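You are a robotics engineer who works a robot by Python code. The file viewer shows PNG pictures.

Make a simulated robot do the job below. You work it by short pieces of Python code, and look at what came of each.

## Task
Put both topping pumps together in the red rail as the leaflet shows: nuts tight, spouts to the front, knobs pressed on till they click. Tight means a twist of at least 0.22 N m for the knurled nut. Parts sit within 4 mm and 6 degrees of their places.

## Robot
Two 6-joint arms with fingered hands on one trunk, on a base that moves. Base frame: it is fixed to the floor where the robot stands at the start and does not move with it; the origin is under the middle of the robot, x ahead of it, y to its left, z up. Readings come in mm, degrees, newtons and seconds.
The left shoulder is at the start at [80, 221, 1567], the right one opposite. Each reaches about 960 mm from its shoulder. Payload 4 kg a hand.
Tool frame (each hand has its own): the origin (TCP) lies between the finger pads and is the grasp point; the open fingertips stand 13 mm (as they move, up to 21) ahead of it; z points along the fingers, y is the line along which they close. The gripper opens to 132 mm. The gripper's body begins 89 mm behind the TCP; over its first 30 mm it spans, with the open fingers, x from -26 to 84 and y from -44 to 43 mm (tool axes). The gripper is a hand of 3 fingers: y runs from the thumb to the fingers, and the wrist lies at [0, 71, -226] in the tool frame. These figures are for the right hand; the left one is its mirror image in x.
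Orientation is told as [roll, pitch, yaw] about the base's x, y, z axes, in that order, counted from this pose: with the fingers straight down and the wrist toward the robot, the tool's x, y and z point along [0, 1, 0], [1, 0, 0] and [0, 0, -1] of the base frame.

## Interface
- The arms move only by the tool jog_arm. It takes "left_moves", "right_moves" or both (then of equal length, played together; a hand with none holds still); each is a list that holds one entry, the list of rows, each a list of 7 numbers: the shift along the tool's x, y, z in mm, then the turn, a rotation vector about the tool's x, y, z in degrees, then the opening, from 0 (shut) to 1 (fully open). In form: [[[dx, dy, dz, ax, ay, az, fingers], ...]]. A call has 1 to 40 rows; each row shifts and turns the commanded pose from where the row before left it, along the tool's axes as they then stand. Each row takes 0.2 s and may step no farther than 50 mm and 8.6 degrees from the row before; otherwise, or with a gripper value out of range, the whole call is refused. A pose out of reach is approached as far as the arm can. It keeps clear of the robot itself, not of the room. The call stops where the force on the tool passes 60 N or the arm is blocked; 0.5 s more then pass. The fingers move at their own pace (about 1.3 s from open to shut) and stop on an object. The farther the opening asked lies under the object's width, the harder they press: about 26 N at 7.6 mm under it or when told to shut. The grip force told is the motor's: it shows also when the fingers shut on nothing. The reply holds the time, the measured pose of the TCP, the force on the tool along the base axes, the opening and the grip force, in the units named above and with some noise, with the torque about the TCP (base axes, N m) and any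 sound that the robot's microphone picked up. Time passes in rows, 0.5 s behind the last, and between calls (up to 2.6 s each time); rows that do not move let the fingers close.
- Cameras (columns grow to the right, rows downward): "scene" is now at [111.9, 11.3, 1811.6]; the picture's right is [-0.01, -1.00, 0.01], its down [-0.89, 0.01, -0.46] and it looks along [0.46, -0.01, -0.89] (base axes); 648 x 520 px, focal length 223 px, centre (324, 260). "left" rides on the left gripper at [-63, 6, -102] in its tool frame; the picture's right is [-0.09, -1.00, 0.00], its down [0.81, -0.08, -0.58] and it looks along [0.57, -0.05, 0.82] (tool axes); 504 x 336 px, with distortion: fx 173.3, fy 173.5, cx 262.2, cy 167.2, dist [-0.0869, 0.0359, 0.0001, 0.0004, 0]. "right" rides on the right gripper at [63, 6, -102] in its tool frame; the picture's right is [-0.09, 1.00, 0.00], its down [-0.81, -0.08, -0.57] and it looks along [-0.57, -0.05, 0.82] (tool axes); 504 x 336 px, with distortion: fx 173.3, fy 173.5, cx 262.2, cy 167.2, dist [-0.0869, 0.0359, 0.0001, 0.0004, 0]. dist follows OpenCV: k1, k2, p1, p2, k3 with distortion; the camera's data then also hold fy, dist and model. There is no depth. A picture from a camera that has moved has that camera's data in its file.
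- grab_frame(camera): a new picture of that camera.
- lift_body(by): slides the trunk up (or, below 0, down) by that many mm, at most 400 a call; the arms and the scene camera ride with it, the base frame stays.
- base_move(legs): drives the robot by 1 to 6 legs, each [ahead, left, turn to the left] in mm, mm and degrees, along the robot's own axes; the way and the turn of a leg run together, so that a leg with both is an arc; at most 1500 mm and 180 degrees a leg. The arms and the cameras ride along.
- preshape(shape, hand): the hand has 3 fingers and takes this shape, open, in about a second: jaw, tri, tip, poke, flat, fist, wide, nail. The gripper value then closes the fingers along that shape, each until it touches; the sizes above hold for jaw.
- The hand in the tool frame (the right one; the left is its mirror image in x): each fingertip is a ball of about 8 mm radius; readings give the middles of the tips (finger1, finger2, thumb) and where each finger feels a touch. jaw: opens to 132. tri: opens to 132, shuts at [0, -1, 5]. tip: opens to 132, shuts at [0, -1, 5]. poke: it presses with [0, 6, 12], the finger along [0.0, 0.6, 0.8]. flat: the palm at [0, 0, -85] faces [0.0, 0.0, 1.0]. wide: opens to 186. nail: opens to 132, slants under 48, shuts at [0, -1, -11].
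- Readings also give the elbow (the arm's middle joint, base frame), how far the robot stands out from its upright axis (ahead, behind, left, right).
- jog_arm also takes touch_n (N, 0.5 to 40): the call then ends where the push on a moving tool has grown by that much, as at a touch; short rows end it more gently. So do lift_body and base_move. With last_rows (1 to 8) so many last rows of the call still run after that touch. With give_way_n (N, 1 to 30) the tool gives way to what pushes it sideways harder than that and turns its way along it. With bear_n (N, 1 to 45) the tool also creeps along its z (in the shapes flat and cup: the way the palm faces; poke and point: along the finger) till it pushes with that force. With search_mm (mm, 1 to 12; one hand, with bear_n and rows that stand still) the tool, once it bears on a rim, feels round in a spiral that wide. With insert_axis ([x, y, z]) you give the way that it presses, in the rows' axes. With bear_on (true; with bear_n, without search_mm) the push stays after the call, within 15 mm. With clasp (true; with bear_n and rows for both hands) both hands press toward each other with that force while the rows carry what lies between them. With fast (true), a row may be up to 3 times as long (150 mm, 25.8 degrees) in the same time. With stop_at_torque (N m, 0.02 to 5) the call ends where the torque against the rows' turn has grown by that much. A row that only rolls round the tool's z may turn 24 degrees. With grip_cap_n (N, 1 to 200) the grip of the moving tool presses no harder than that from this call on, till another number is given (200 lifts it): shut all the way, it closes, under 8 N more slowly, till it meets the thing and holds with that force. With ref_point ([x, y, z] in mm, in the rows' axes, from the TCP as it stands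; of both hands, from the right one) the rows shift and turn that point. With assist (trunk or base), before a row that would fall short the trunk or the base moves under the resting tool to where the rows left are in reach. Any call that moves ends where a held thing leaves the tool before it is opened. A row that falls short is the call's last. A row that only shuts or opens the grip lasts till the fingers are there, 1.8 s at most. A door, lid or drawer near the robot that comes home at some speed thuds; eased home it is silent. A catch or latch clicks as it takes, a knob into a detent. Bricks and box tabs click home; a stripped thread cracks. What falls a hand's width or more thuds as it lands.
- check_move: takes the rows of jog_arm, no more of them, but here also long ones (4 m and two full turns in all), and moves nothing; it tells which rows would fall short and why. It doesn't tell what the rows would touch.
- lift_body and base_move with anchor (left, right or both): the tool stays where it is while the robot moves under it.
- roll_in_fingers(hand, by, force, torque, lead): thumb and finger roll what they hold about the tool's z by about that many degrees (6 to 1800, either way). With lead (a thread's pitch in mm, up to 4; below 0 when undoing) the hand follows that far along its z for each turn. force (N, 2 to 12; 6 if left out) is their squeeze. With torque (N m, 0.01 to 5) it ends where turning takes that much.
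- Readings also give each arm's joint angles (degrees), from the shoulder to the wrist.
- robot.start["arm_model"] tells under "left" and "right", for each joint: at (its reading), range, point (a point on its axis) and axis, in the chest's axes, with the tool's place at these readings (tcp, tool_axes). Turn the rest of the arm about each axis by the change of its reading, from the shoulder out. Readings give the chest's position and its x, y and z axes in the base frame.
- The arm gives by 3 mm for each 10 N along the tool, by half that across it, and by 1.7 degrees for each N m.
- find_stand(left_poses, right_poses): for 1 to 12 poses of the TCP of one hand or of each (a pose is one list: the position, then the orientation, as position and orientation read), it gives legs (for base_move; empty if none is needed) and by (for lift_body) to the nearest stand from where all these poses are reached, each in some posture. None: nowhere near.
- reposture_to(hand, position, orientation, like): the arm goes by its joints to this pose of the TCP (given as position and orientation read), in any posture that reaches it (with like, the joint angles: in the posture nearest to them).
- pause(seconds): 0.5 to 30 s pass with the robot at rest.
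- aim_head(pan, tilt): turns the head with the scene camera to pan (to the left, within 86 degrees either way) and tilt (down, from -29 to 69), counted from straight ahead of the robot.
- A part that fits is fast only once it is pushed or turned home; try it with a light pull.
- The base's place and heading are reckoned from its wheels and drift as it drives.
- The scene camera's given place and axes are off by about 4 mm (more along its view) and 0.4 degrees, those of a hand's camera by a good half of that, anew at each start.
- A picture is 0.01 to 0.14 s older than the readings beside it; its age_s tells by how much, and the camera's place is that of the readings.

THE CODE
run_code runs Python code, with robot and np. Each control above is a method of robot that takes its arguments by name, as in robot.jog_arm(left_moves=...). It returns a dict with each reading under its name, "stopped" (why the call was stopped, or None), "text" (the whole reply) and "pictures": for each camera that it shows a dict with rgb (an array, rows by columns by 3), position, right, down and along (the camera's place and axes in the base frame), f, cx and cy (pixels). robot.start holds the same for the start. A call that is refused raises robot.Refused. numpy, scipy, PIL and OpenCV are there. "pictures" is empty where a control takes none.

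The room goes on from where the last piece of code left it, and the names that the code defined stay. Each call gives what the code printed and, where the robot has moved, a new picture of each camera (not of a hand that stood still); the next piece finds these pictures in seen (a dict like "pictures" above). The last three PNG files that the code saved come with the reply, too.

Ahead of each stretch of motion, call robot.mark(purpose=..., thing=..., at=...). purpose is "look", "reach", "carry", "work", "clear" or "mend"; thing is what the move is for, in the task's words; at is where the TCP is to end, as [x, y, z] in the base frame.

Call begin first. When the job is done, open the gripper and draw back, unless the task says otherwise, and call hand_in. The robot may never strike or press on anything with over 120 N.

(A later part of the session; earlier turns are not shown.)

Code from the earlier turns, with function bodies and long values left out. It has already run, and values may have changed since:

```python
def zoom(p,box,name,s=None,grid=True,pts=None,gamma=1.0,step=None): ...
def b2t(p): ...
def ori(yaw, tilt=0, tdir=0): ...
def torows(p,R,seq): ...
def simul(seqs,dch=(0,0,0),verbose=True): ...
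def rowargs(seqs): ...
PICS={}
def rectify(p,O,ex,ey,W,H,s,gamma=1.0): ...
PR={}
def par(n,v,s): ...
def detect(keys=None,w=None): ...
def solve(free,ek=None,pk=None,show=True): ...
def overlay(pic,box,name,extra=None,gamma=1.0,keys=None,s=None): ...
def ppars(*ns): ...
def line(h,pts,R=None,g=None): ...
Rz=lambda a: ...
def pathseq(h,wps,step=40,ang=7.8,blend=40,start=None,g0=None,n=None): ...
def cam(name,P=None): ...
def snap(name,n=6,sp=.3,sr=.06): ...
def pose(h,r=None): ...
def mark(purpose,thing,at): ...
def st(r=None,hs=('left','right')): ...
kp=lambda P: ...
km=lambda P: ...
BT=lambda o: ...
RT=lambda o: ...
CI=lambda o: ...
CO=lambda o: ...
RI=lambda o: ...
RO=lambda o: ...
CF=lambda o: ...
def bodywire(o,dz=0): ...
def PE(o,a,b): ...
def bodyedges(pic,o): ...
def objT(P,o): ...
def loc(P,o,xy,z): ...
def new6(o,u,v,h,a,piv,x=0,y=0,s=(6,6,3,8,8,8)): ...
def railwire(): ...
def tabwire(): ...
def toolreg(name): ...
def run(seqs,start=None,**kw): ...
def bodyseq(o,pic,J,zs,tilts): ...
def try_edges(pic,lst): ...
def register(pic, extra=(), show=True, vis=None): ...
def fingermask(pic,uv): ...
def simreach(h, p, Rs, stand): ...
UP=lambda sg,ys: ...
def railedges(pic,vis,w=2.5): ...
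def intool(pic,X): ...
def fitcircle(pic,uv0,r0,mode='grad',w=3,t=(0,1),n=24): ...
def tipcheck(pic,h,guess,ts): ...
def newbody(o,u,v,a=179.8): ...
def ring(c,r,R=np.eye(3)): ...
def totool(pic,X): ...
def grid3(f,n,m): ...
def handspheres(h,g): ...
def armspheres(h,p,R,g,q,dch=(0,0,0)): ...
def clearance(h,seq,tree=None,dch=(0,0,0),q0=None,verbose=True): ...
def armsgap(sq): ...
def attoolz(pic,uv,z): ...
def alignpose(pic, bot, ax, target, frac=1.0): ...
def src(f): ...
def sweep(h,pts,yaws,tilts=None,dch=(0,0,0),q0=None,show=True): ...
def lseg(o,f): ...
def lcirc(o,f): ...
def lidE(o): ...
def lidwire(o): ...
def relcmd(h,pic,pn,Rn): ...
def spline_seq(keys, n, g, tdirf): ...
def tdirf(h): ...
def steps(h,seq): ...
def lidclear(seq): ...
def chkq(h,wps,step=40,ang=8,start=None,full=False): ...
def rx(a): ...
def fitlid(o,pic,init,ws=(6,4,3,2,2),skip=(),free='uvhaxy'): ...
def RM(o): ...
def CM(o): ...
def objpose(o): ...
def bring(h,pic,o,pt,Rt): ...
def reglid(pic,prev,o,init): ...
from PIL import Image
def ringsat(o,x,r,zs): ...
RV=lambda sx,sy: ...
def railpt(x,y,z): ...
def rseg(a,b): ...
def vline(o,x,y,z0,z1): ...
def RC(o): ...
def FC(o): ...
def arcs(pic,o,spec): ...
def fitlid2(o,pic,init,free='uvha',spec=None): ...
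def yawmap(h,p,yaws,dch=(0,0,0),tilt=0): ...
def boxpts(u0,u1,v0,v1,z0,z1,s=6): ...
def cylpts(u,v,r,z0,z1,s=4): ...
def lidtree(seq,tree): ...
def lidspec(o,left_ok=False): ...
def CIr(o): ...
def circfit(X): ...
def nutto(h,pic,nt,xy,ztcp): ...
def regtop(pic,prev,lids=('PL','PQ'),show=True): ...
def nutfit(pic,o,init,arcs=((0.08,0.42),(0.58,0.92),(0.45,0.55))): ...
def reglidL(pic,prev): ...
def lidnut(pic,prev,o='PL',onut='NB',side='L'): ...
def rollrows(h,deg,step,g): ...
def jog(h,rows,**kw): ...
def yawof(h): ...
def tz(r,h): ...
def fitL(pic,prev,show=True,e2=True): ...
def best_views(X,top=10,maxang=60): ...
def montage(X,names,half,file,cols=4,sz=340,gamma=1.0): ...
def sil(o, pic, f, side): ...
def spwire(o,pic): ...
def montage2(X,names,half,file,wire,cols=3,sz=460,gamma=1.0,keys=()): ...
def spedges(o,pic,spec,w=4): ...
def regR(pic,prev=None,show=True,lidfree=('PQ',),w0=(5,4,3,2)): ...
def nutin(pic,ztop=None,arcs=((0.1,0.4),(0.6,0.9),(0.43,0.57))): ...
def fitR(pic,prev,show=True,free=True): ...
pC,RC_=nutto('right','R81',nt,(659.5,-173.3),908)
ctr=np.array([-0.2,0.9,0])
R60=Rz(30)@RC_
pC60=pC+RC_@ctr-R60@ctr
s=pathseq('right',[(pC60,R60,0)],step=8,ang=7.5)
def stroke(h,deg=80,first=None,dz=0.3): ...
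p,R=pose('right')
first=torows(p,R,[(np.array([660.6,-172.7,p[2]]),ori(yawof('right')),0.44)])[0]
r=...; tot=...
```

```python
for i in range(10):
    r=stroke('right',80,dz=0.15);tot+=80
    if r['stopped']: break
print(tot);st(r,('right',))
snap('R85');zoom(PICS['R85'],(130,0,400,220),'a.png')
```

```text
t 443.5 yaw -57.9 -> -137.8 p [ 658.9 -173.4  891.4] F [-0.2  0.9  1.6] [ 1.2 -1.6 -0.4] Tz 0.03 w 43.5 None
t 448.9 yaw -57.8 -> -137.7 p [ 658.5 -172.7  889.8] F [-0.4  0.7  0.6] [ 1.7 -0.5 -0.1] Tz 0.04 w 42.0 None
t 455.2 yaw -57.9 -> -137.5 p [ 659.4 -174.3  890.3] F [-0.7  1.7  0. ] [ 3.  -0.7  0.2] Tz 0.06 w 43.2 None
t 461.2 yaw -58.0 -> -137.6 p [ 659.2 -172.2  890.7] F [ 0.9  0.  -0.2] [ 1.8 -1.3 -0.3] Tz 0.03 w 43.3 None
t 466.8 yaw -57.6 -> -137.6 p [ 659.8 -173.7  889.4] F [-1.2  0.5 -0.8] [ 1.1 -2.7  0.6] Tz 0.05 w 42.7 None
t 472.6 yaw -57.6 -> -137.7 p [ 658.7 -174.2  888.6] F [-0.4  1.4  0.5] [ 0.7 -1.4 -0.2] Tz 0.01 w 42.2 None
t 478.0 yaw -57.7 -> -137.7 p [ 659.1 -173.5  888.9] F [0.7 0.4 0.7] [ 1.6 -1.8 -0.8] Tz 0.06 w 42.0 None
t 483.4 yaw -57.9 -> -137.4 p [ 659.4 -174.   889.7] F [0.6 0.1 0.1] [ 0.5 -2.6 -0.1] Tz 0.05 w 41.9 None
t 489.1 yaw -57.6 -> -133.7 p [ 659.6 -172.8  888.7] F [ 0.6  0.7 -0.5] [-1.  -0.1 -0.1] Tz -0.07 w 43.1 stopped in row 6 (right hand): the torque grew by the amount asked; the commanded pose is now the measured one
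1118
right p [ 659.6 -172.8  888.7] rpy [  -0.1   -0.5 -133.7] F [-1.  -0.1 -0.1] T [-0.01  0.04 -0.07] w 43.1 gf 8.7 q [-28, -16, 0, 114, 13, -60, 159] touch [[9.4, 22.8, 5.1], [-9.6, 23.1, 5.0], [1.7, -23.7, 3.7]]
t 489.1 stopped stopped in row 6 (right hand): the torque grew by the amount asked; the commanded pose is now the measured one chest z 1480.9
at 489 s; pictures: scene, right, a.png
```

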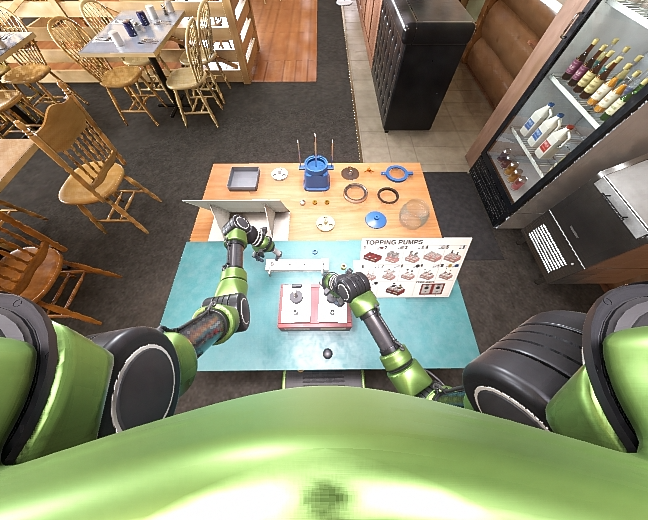

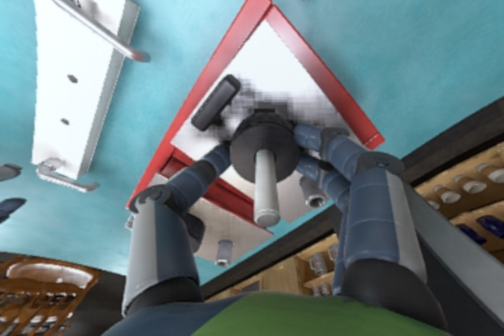

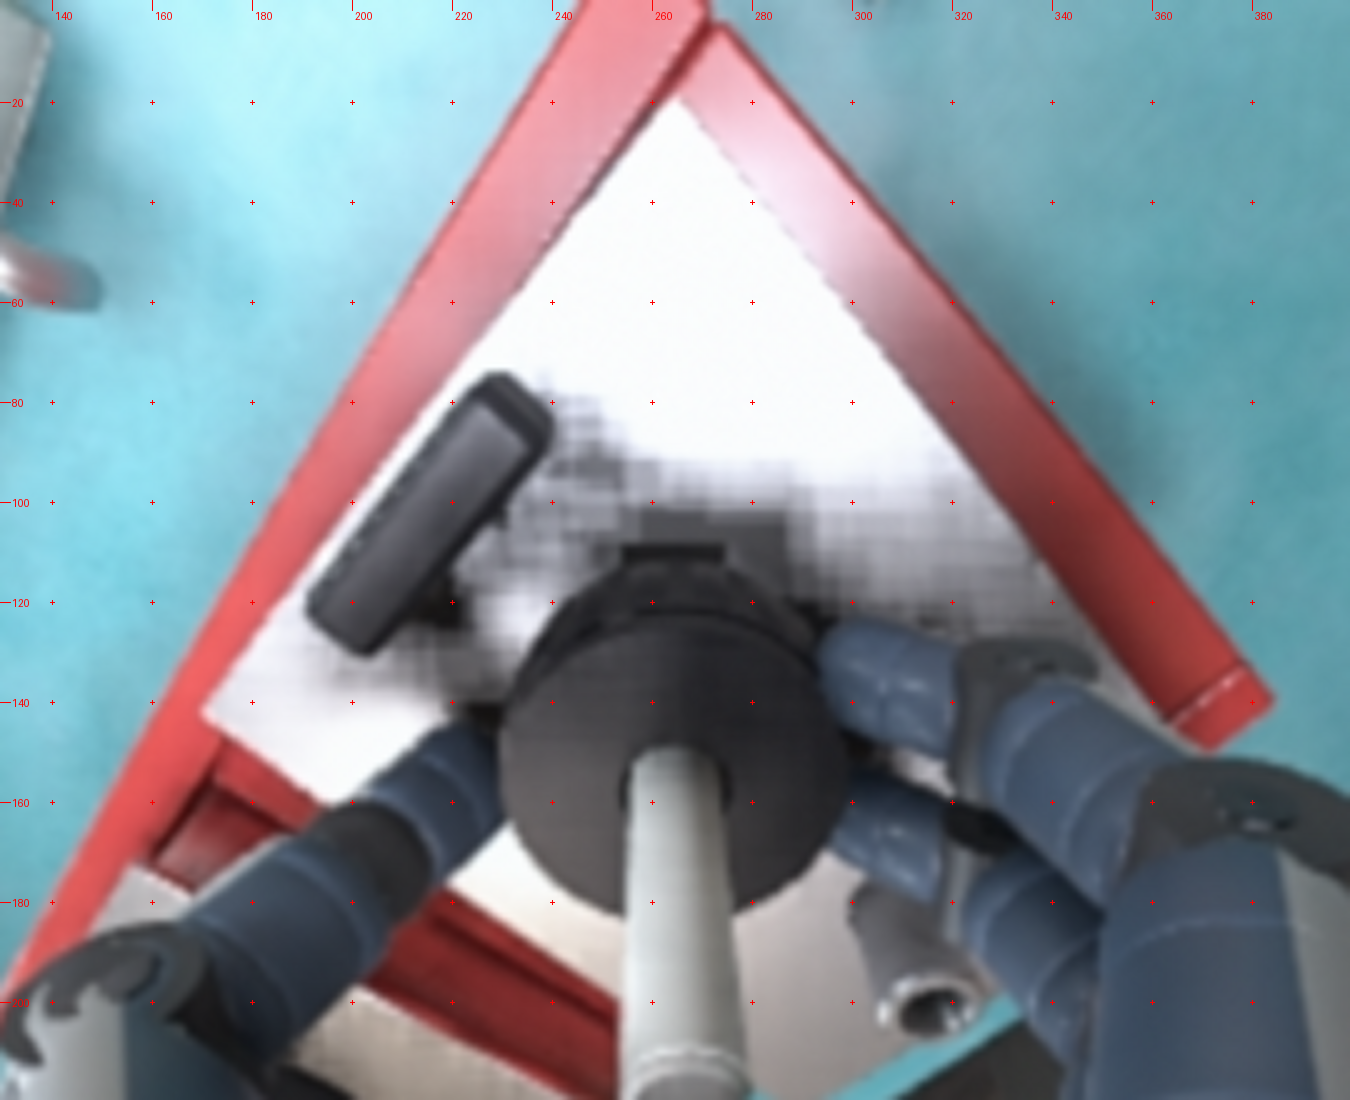

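```python
h='right'
p,R=pose(h)
first=torows(p,R,[(np.array([659.6,-172.9,888.3]),ori(yawof(h)),0.44)])[0]
r=jog(h,[[0,0,0,0,0,0,0.44],first]+rollrows(h,-60,22,0.44)+[[0,0,0,0,0,0,0.0]]*3,grip_cap_n=26);st(r,(h,))
r=jog(h,rollrows(h,38,1.0,0.0),stop_at_torque=0.27);st(r,(h,))
snap('R86');zoom(PICS['R86'],(130,0,400,220),'a.png')
```

```text
right p [ 659.4 -173.2  887.9] rpy [  0.1   0.1 -73.5] F [-0.4  1.5 -0. ] T [-0.07 -0.05  0.01] w 42.2 gf 25.4 q [-20, -8, 0, 106, 40, -94, 98] touch [[9.4, 22.9, 5.4], [-10.3, 25.0, 4.9], [0.7, -23.8, 3.7]]
t 492.9 stopped None chest z 1480.9
right p [ 659.2 -172.7  889.8] rpy [ -0.2  -0.2 -76.5] F [ 1.9  0.1 -0.7] T [0.   0.   0.19] w 41.9 gf 26.0 q [-20, -8, 0, 107, 39, -92, 101] touch [[9.6, 23.0, 5.8], [-10.0, 24.5, 4.7], [-1.1, -24.8, 3.1]]
t 494.3 stopped stopped in row 5 (right hand): the torque grew by the amount asked; the commanded pose is now the measured one chest z 1480.2
at 495 s; pictures: scene, right, a.png
```

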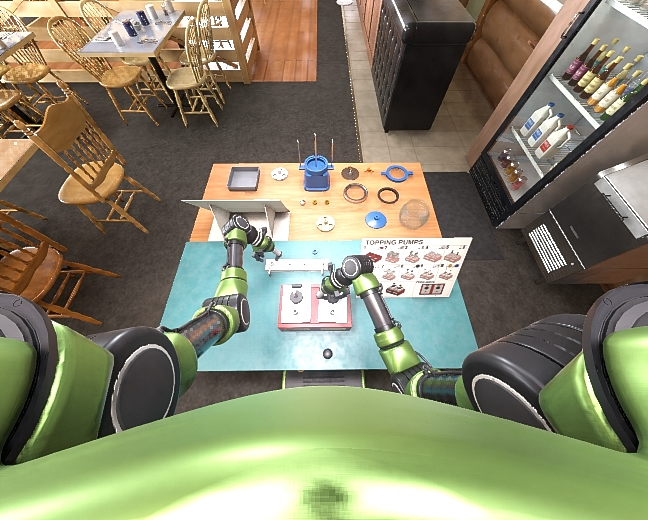

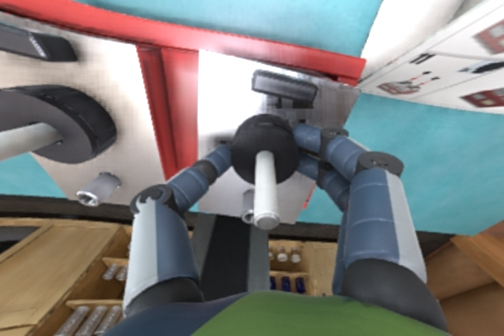

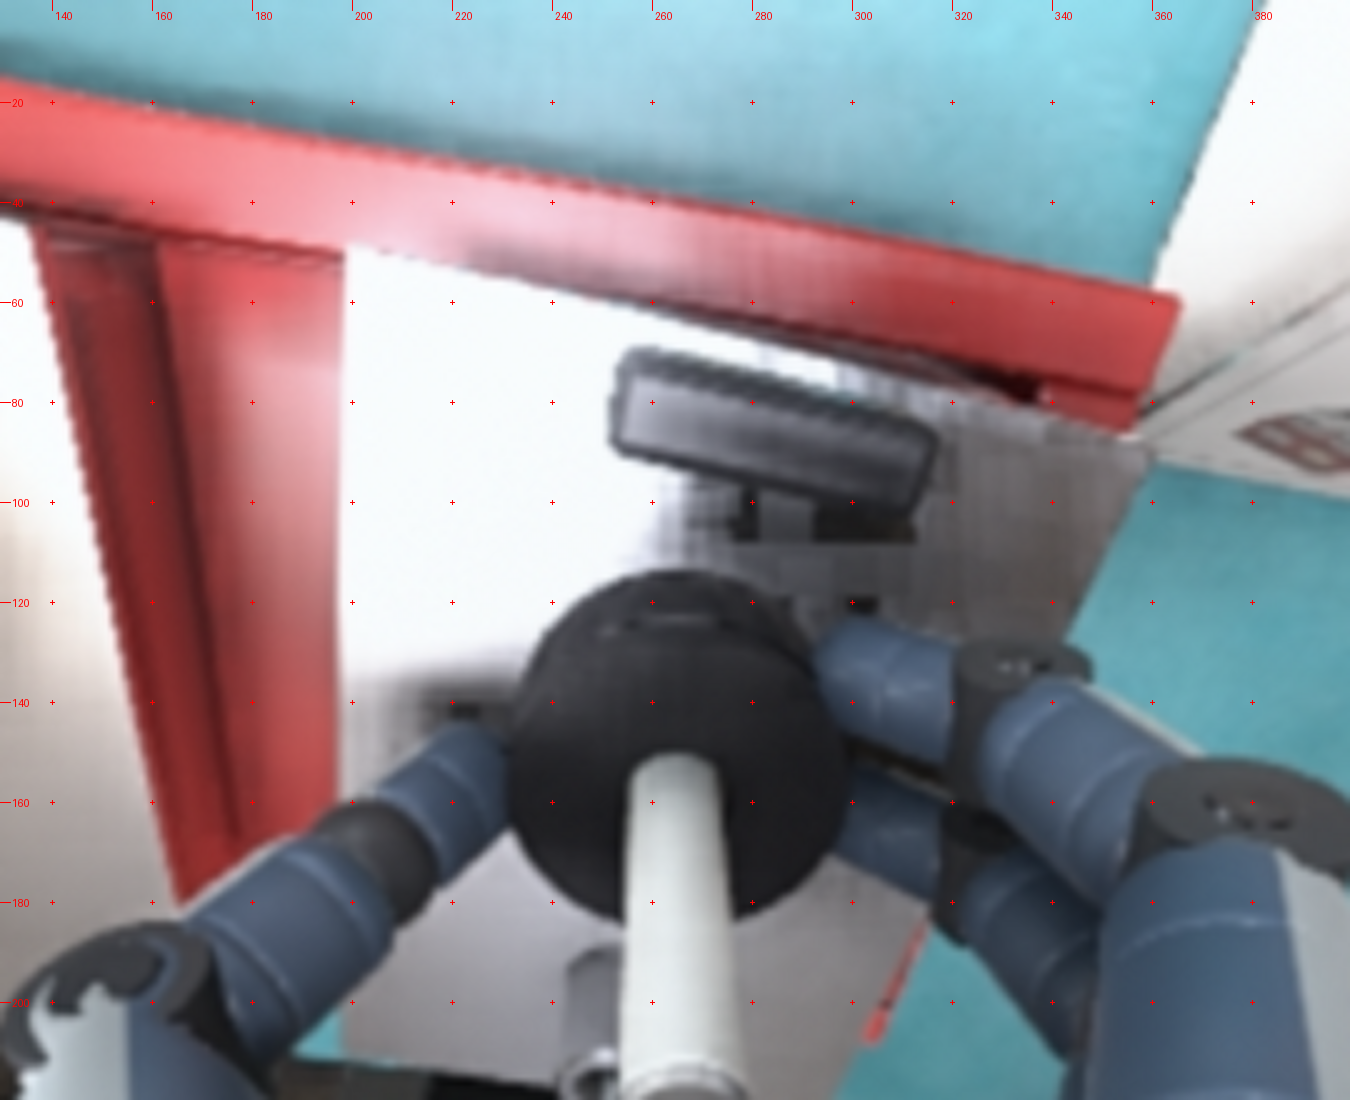

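```python
for i in range(6):
    d=1.0 if i==0 else 0.8
    r=jog(h,[[0,0,0,0,0,d,0.0],[0,0,0,0,0,0,0.0],[0,0,0,0,0,0,0.0]]);print(yawof(h).round(1),r['right_torque'],r['right_touch'],[l for l in r['text'].split('\n') if 'sound' in l or 'heard' in l])
    if tz(r,h)>=0.32: break
st(r,(h,))
snap('R87')
PR['PQa']=175.5
ks=fitR('R87','R81')
overlay('R87',(60,0,400,240),'a.png',keys=ks)
```

```text
-77.0 [-0.02, -0.05, 0.28] [[10.0, 23.1, 5.5], [-10.0, 23.1, 4.7], [-2.3, -24.2, 2.0]] []
-78.0 [0.0, -0.03, 0.29] [[10.0, 22.9, 5.6], [-10.3, 23.7, 4.6], [-2.1, -24.3, 3.6]] []
-78.9 [-0.02, -0.03, 0.28] [[9.6, 23.9, 4.2], [-10.3, 24.7, 5.5], [-2.0, -23.9, 3.3]] []
-79.3 [-0.03, 0.0, 0.32] [[9.2, 22.6, 4.8], [-10.6, 24.4, 5.4], [-2.4, -24.0, 2.9]] []
right p [ 660.  -173.9  888.8] rpy [ -0.3  -0.3 -79.3] F [ 3.  -0.1 -0.2] T [-0.03  0.01  0.32] w 42.1 gf 25.9 q [-20, -8, 0, 107, 39, -90, 103] touch [[9.2, 22.6, 4.8], [-10.6, 24.4, 5.4], [-2.4, -24.0, 2.9]]
t 497.8 stopped None chest z 1480.2
PQu=660.12±0.15  PQv=-174.18±0.21  PQa=176.05±0.12
rms px {'R87_1x': 1.47, 'R87_3x': 0.74, 'R87_6x': 0.89, 'R87_8x': 0.5}
{'R87_t0': 0.38, 'R87_t1': 2.91, 'R87_t2': 1.09, 'R87_r0': 0.07, 'R87_r1': -0.06, 'R87_r2': 0.02}
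at 498 s; pictures: scene, a.png
```

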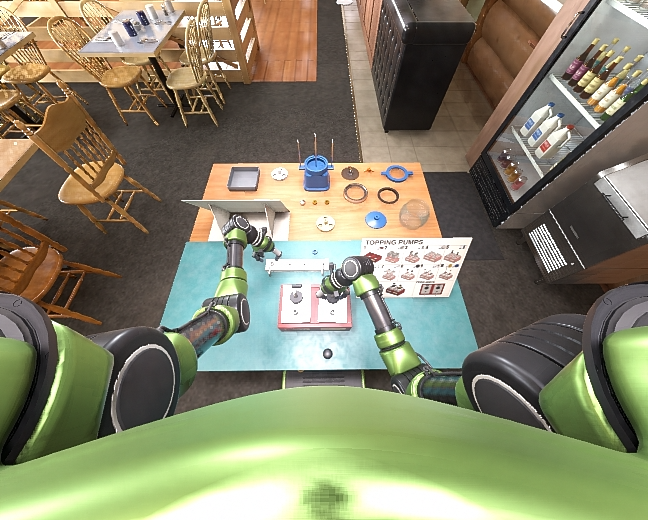

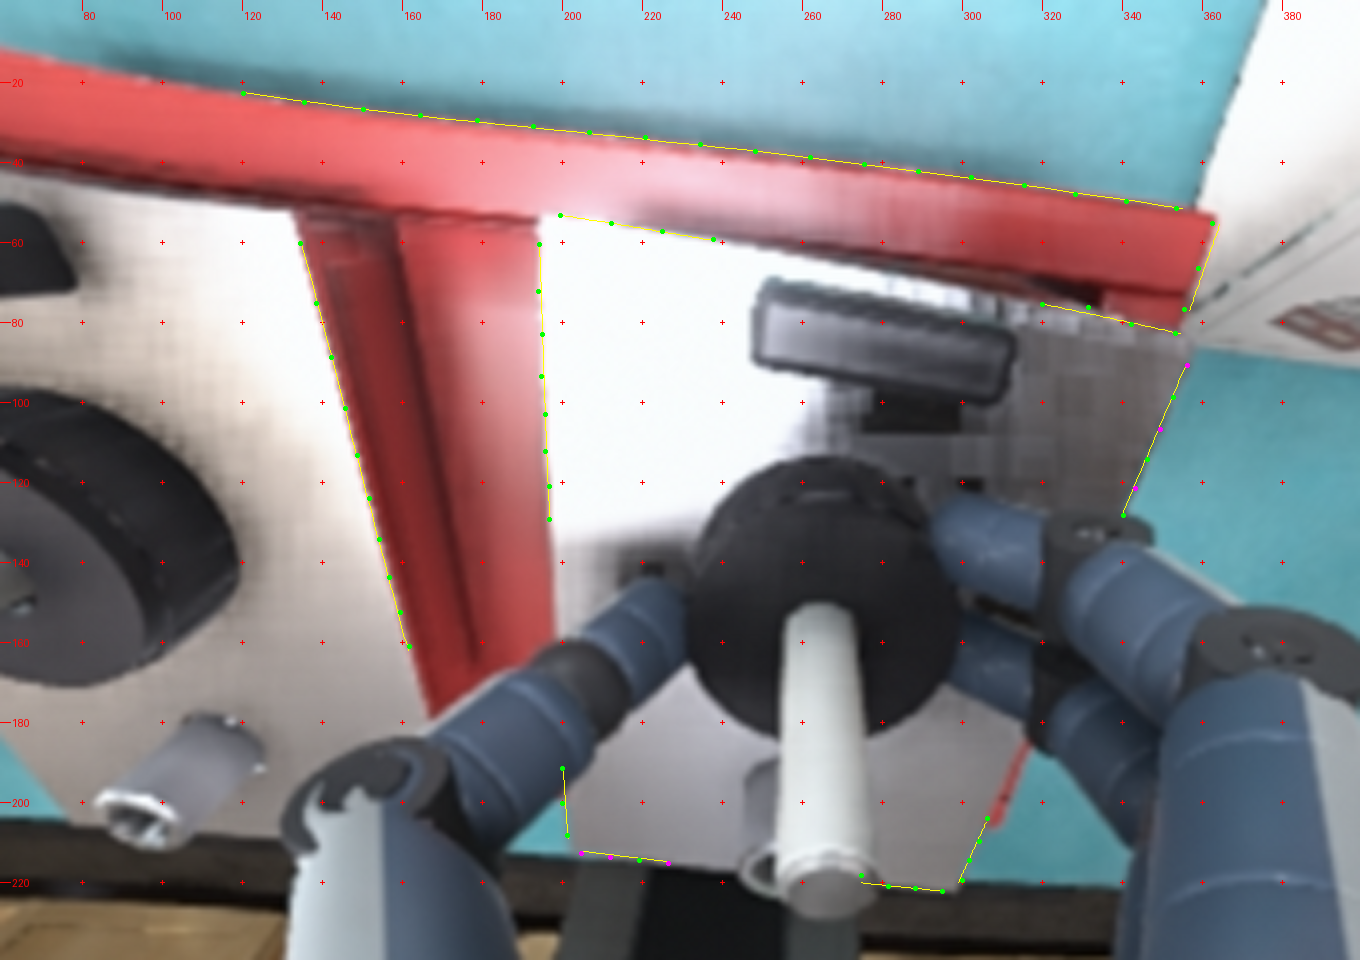

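```python
p,R=pose(h)
seq=[(p+np.array([1.3,0,0])*(i+1)/4,Rz(6.0*(i+1)/4)@R,0.0) for i in range(4)]
run({h:seq})
snap('R88');PR['PQa']=179
ks=fitR('R88','R87')
overlay('R88',(60,0,400,240),'a.png',keys=ks)
print(railpt(19.7,72,0),railpt(19.7,-72,0))
```

```text
right p [ 660.4 -173.4  888.8] rpy [  0.1  -0.4 -74.3] F [ 0.4 -0.4  0.3] T [ 0.04 -0.   -0.04] w 41.9 gf 25.8 q [-20, -7, 0, 106, 39, -93, 99] touch [[10.2, 23.2, 5.4], [-10.6, 23.7, 4.7], [-1.0, -24.5, 3.8]]
t 498.9 stopped None chest z 1481.0
PQu=661.75±0.15  PQv=-174.85±0.20  PQa=178.91±0.12
rms px {'R88_1x': 1.29, 'R88_8x': 0.57}
{'R88_t0': 1.15, 'R88_t1': 1.77, 'R88_t2': 1.53, 'R88_r0': 0.09, 'R88_r1': -0.06, 'R88_r2': 0.04}
[661.9  -30.74   0.  ] [ 661.23 -174.74    0.  ]
at 499 s; pictures: scene, right, a.png
```

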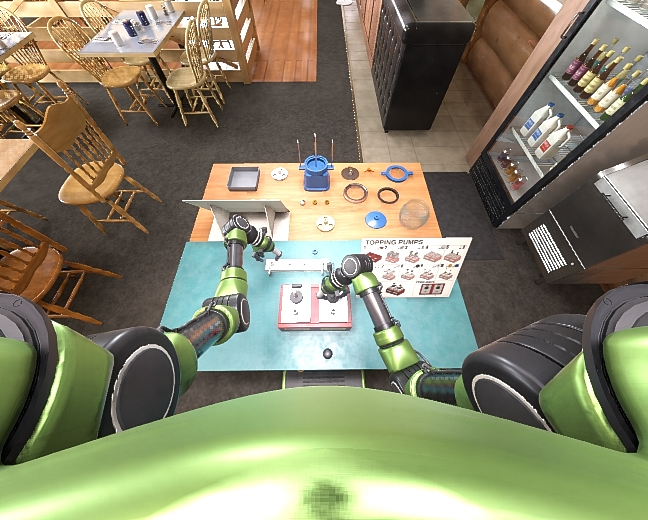

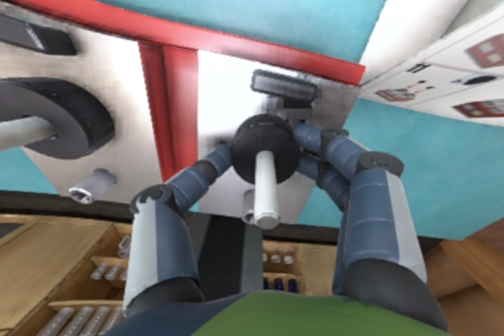

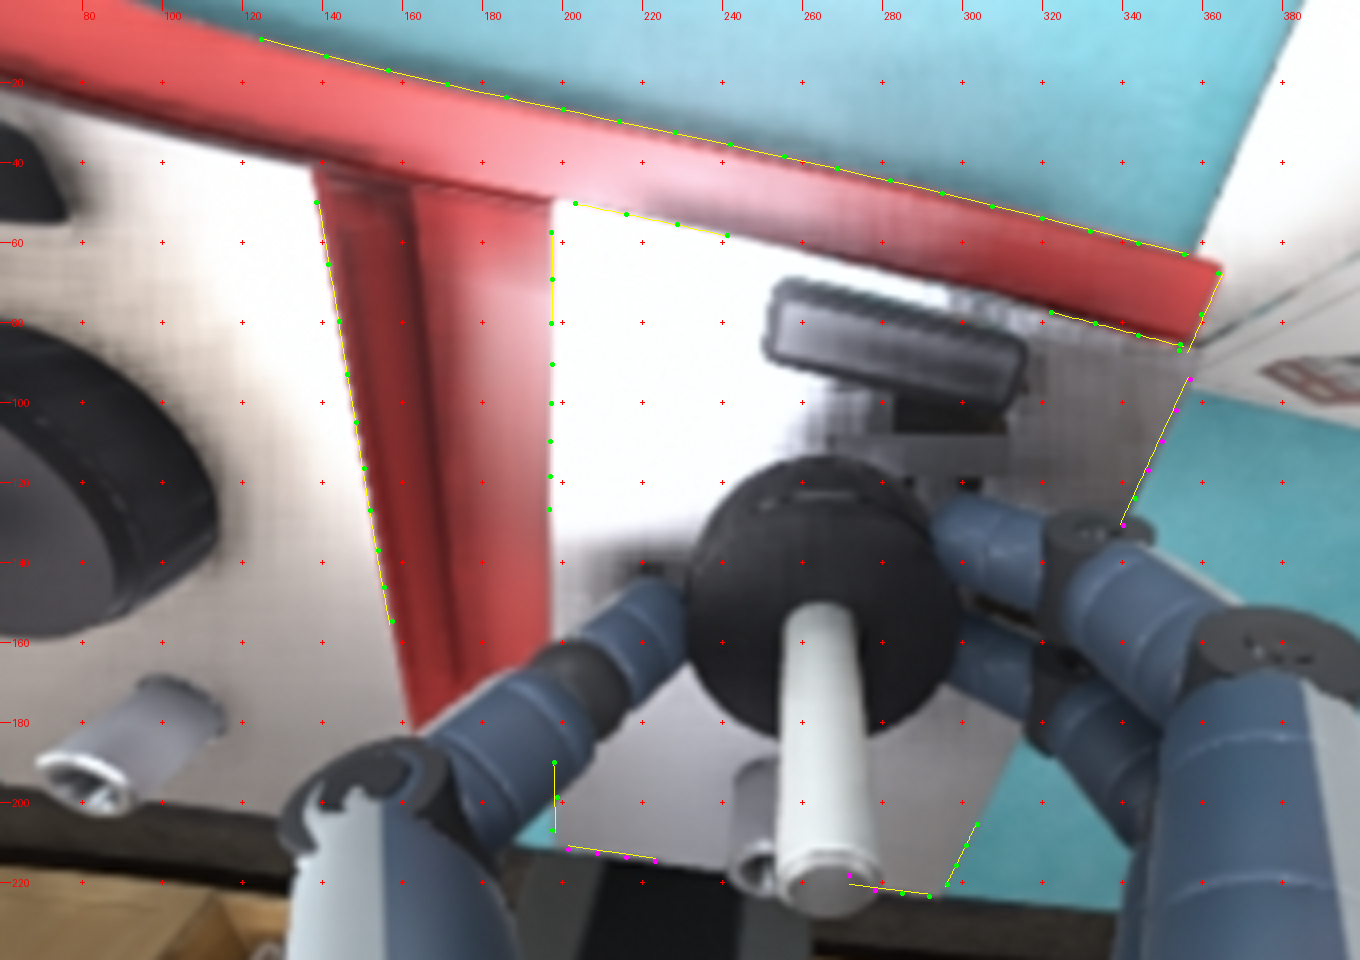

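```python
snap('L88')
zoom(PICS['L88'],(225,100,305,200),'a.png')
overlay('L88',(225,100,305,200),'b.png',keys=[],extra=spwire('SL','L88'))
overlay('R85',(0,0,150,220),'c.png',keys=[],extra=spwire('SL','R85')+spwire('SR','R85'))
st()
```

```text
left p [855.7 104.4 834.6] rpy [ 0.1 -0.4 86. ] F [-0.2 -0.4 -0.2] T [-0.03  0.01 -0.04] w 46.8 gf 0.0 q [10, 21, 0, 63, 38, -93, 75] touch None
right p [ 660.3 -173.3  888.9] rpy [  0.1  -0.4 -74.3] F [ 0.4 -0.4  0.3] T [ 0.04 -0.   -0.04] w 41.9 gf 25.8 q [-20, -7, 0, 106, 39, -93, 99] touch [[10.2, 23.2, 5.4], [-10.6, 23.7, 4.7], [-1.0, -24.5, 3.8]]
t 498.9 stopped None chest z 1481.0
at 502 s; pictures: a.png, b.png, c.png
```

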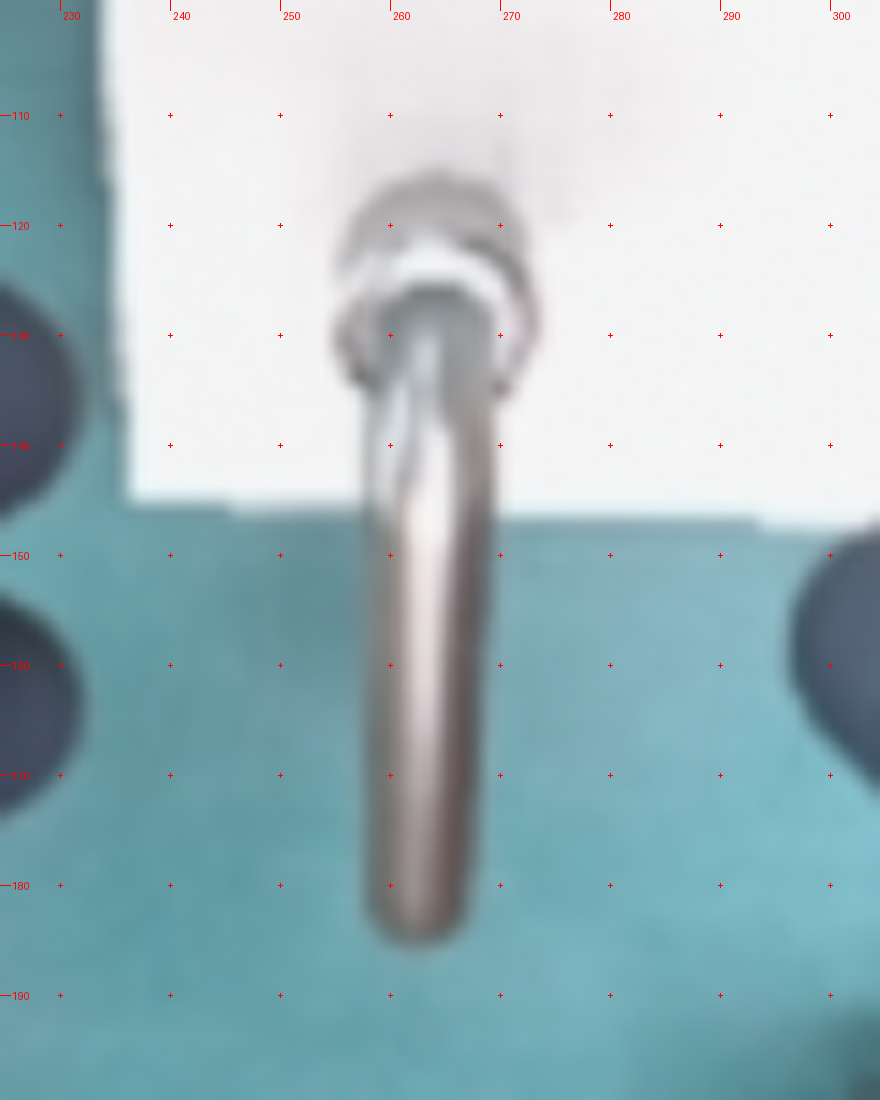

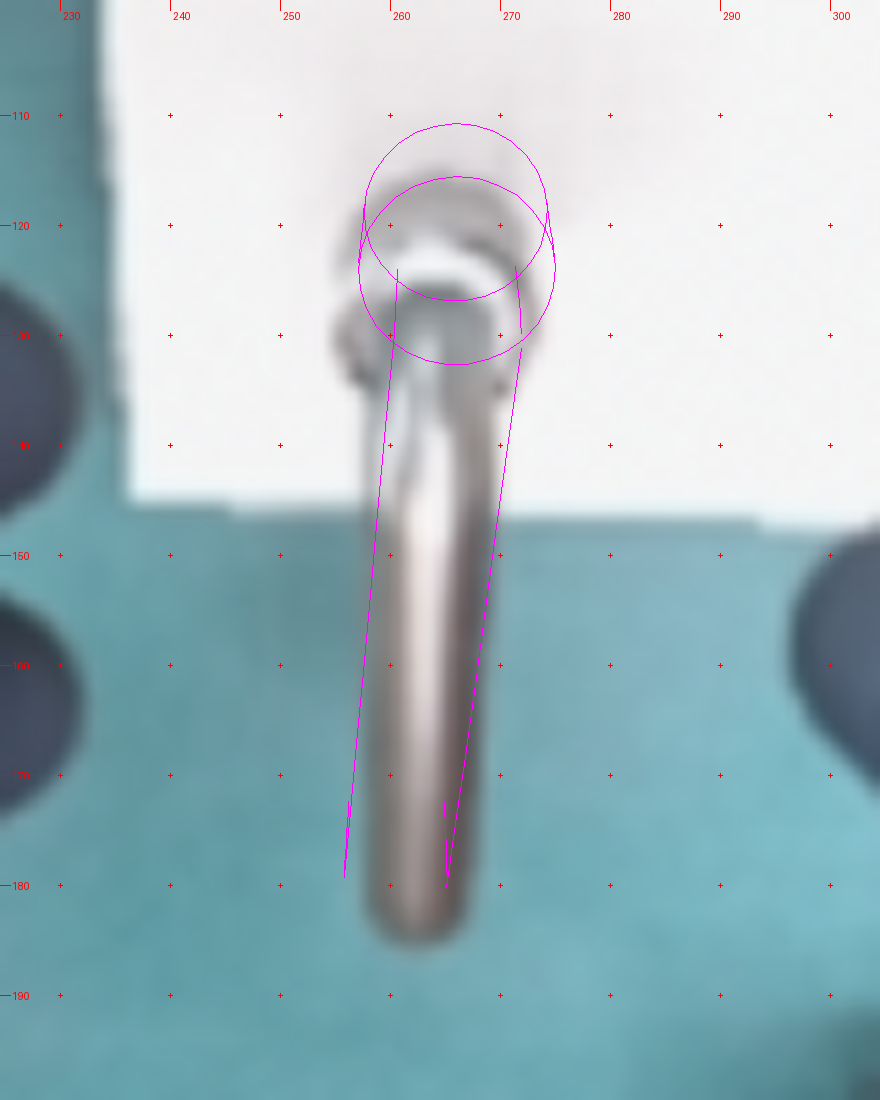

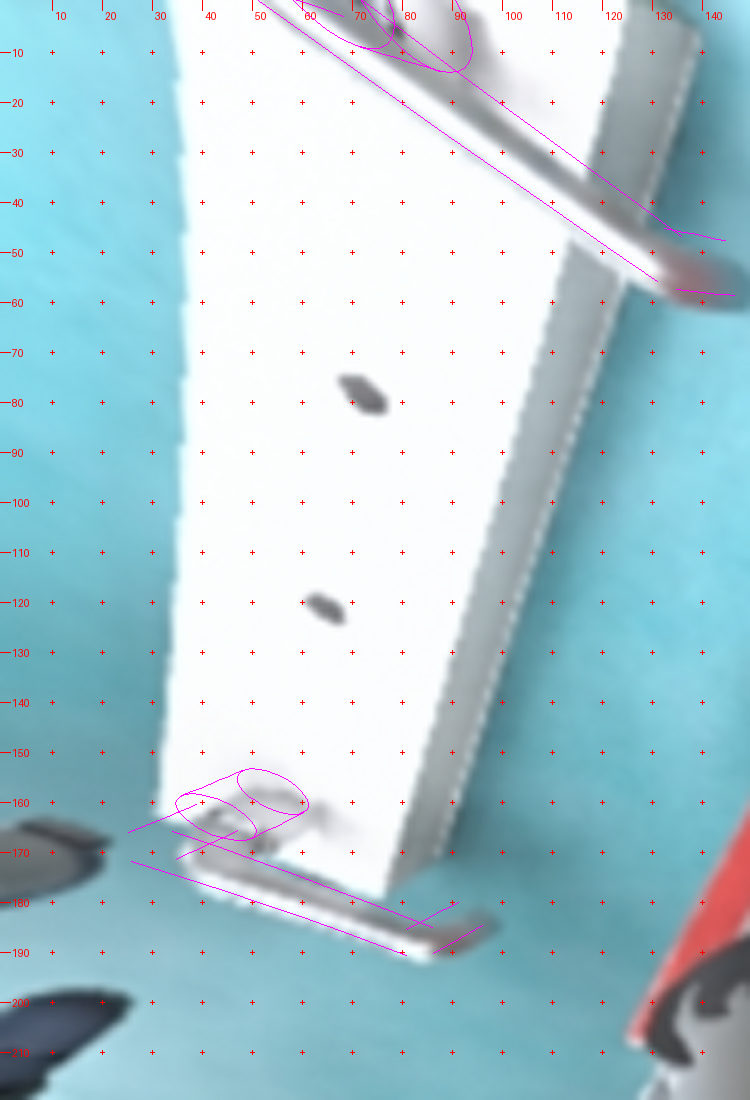

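```python
new6('RK',857,-16.5,767,0,0,s=(5,5,4,2,.01,.01));par('rkx',28,3);par('rky',149.5,4)
def rackE():
    c=lambda P,i,j,z=0:(i*P['rkx'],j*P['rky'],z)
    return [lseg('RK',lambda P:(c(P,-1,1),c(P,-1,-1))),lseg('RK',lambda P:(c(P,-1,-1),c(P,1,-1))),lseg('RK',lambda P:(c(P,1,-1),c(P,1,1))),lseg('RK',lambda P:(c(P,1,1),c(P,-1,1)))]
RKE=rackE()
rw=lambda n:[f(PR,np.linspace(0,1,30)) for f in RKE]+railwire()
overlay('L88',(200,0,504,336),'a.png',keys=[],extra=rw(0))
montage2((857,60,767),['L24','L26','L49','L38','L23','R84'],130,'b.png',rw)
print([(n,PICS[n]['stand']) for n in ['L24','L26','L49','L38','L23','R84','L32','R41']],{k:round(PR[k],2) for k in PR if k[:2] in('s1','s2')})
```

```text
[('L24', 2), ('L26', 2), ('L49', 2), ('L38', 2), ('L23', 2), ('R84', 2), ('L32', 2), ('R41', 2)] {'s1u': 0.47, 's1v': 0.89, 's1a': -0.12, 's2u': -0.5, 's2v': 1.35, 's2a': 0.18}
at 502 s; pictures: a.png, b.png
```

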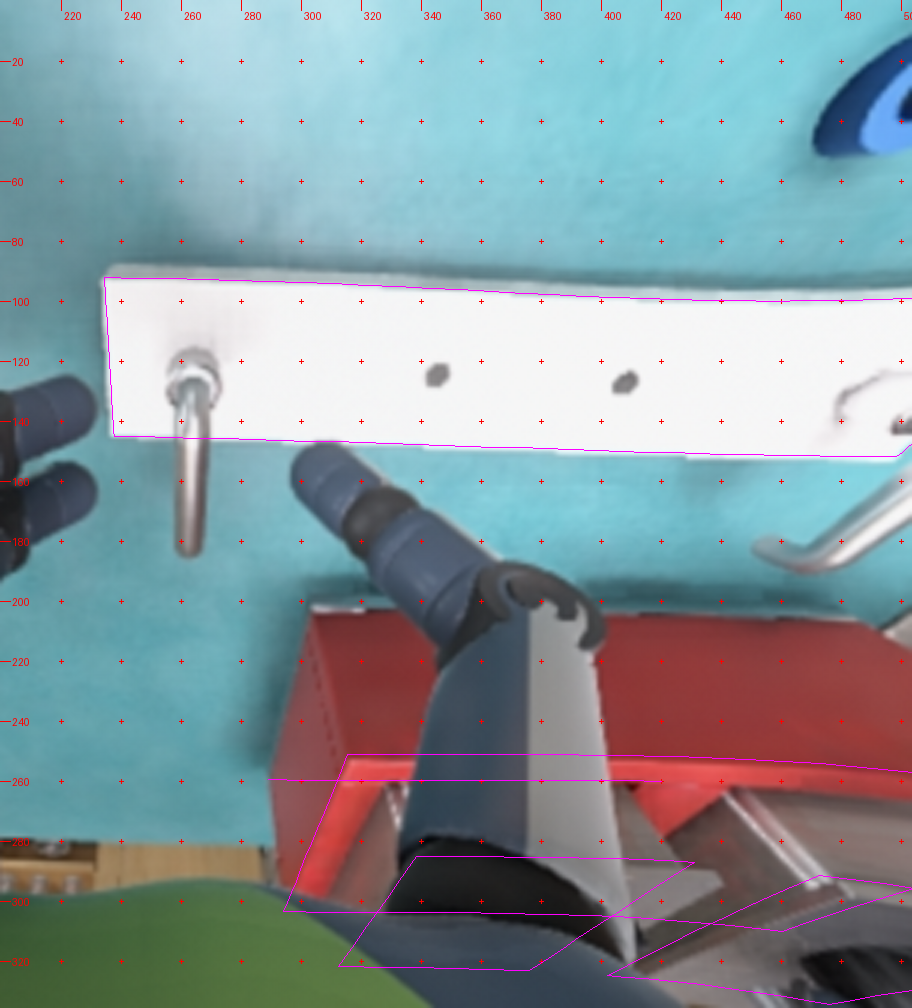

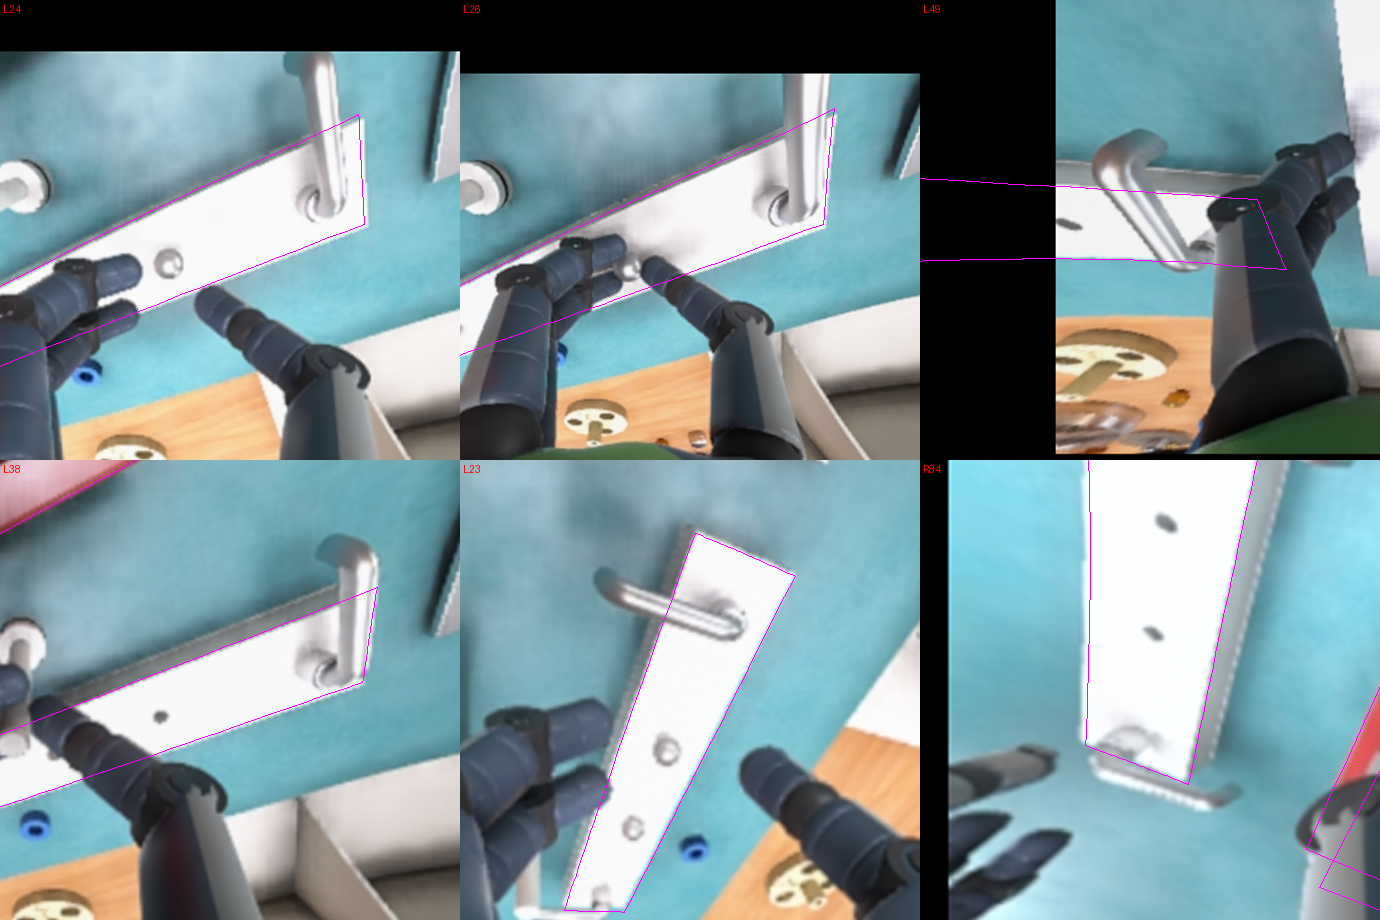

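```python
spec={'L88':[(0,.16,.24,3),(0,.38,.8,8),(2,.35,.98,12),(3,.1,.9,6)],
'L24':[(0,.12,.4,6),(2,.68,.98,6),(3,.7,.95,3)],
'L26':[(0,.12,.3,5),(2,.78,.98,5)],
'L38':[(0,.12,.45,8),(2,.6,.98,8)],
'L23':[(0,.02,.06,2),(0,.18,.45,6),(2,.3,.98,10),(3,.1,.9,6)],
'L49':[(0,.2,.26,3),(2,.7,.8,3)],'L48':[(0,.03,.08,3),(2,.74,.82,3)],
'R84':[(0,.1,.8,10),(2,.3,.95,10),(3,.1,.9,4)]}
KR=[]
for n,sp_ in spec.items():
    KR+=try_edges(n,[(RKE[i],a,b,m,'grad',3) for i,a,b,m in sp_])
    for k in ppars(n): par(k,PR[k] if n not in('L88','R84') else 0,1.2 if '_t' in k else 0.12)
for w in (3,2): detect(KR,w=w);solve(['RKu','RKv','RKh','RKa','rkx']+ppars(*spec),KR,[],show=(w==2))
for n in spec: print(n,[round(PR[k],1) for k in ppars(n)[:3]])
for o in ('SL','SR'):
    par(o+'x',0,3);par(o+'y',0,5);par(o+'h',PR['RKh']+1,3)
PR['SLu']=856;PR['SLv']=103.5;PR['SLa']=180;PR['SLy']=3;PR['spz1']=29.5;PR['spz2']=29.5;PR['spx2']=56;PR['spx3']=60;PR['sprt']=5.3
montage2((835,102,785),['L88','L24','L26','L49','L48','L38','L23','R84'],45,'a.png',lambda n:spwire('SL',n),cols=4,sz=400)
montage2((835,102,785),['L88','L24','L26','L49','L48','L38','L23','R84'],45,'b.png',lambda n:[],cols=4,sz=400,gamma=2)
```

```text
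RKu=857.70±0.62  RKv=-15.62±0.76  RKh=767.02±0.86  RKa=-0.34±0.09  rkx=28.23±0.14
rms px {'L49_4x': 1.52, 'L48_2x': 1.41}
L88 [1.6, -0.3, -0.2]
L24 [-0.7, -1.0, 0.6]
L26 [-0.7, 0.0, -0.1]
L38 [0.2, -0.0, -0.0]
L23 [0.8, -1.8, -0.7]
L49 [-1.1, 0.0, -1.4]
L48 [-0.3, 0.0, -0.1]
R84 [-0.4, 1.3, -0.0]
at 502 s; pictures: a.png, b.png
```

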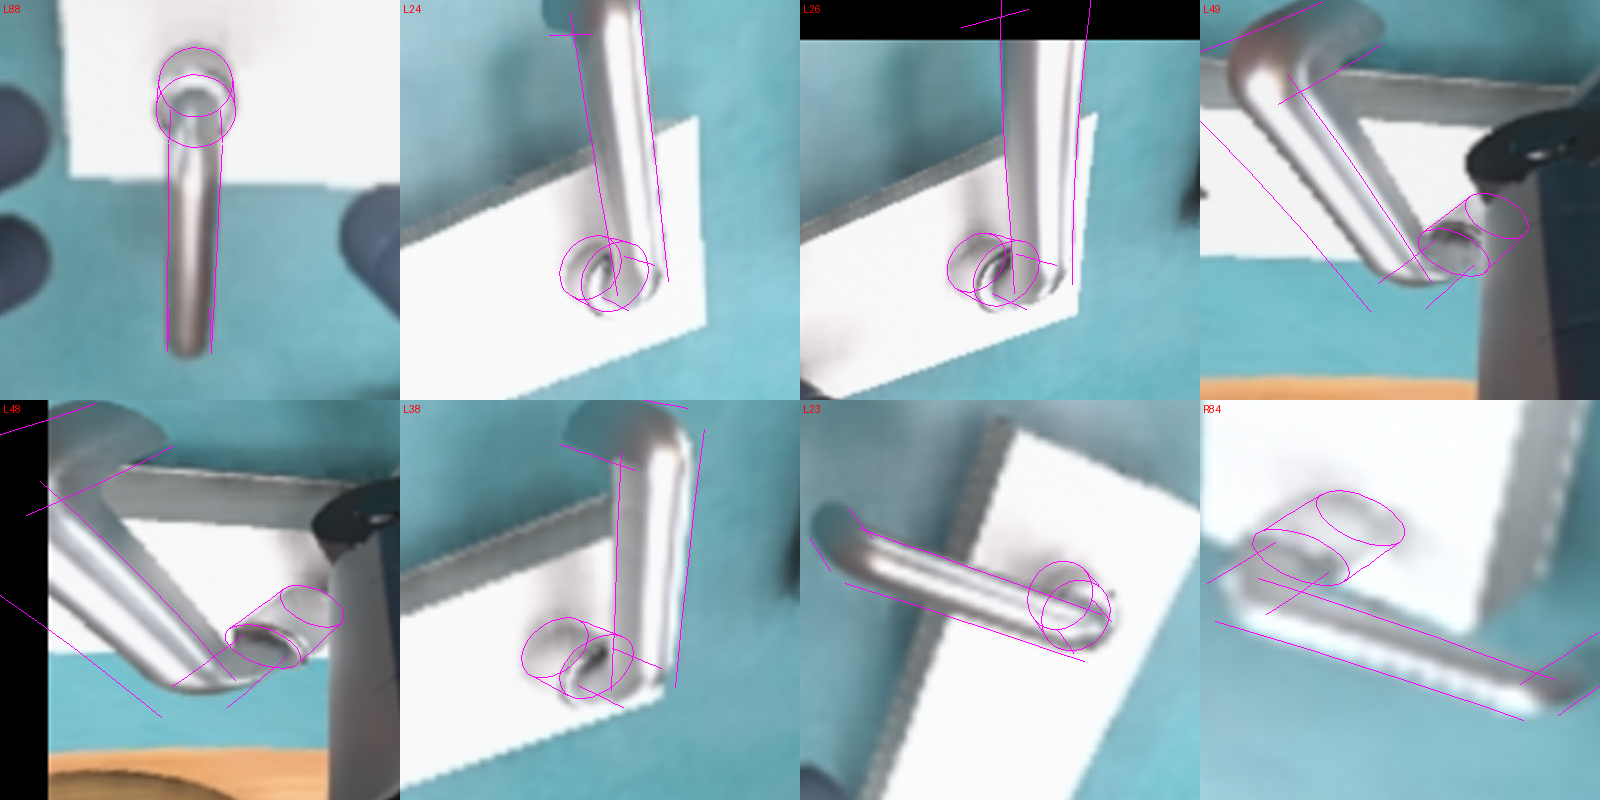

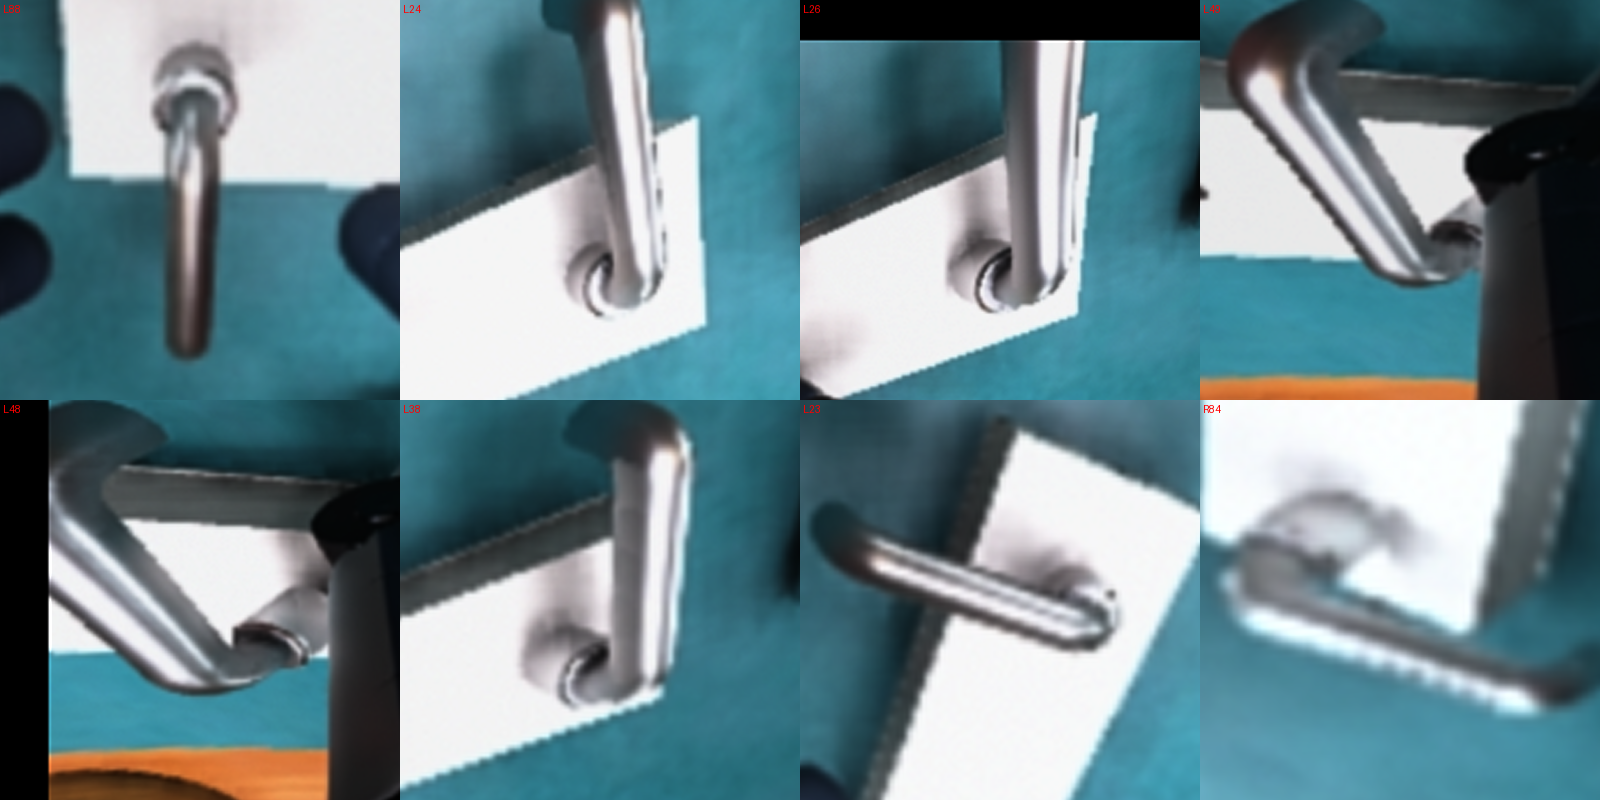

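```python
def leafcrop(n,v0,v1,s0,s1,s=10,gamma=1.5):
    ey=np.array([700-846,0,742-1005.]);ey/=np.linalg.norm(ey)
    return rectify(cam(n),np.array([846,v0,1005.])+s0*ey,[0,-1,0],ey,abs(v1-v0),s1-s0,s,gamma)
ims=[leafcrop(n,-530,-625,105,215,s=7) for n in ('R1','R2','R37','R18')]
Image.fromarray(np.vstack([np.hstack(ims[:2]),np.hstack(ims[2:])])).save('a.png')
zoom(PICS['R1'],(355,0,400,48),'b.png',grid=False,gamma=1.5)
im=Image.open('b.png').rotate(90,expand=True);im.save('b.png')
```

```text
at 502 s; pictures: a.png, b.png
```

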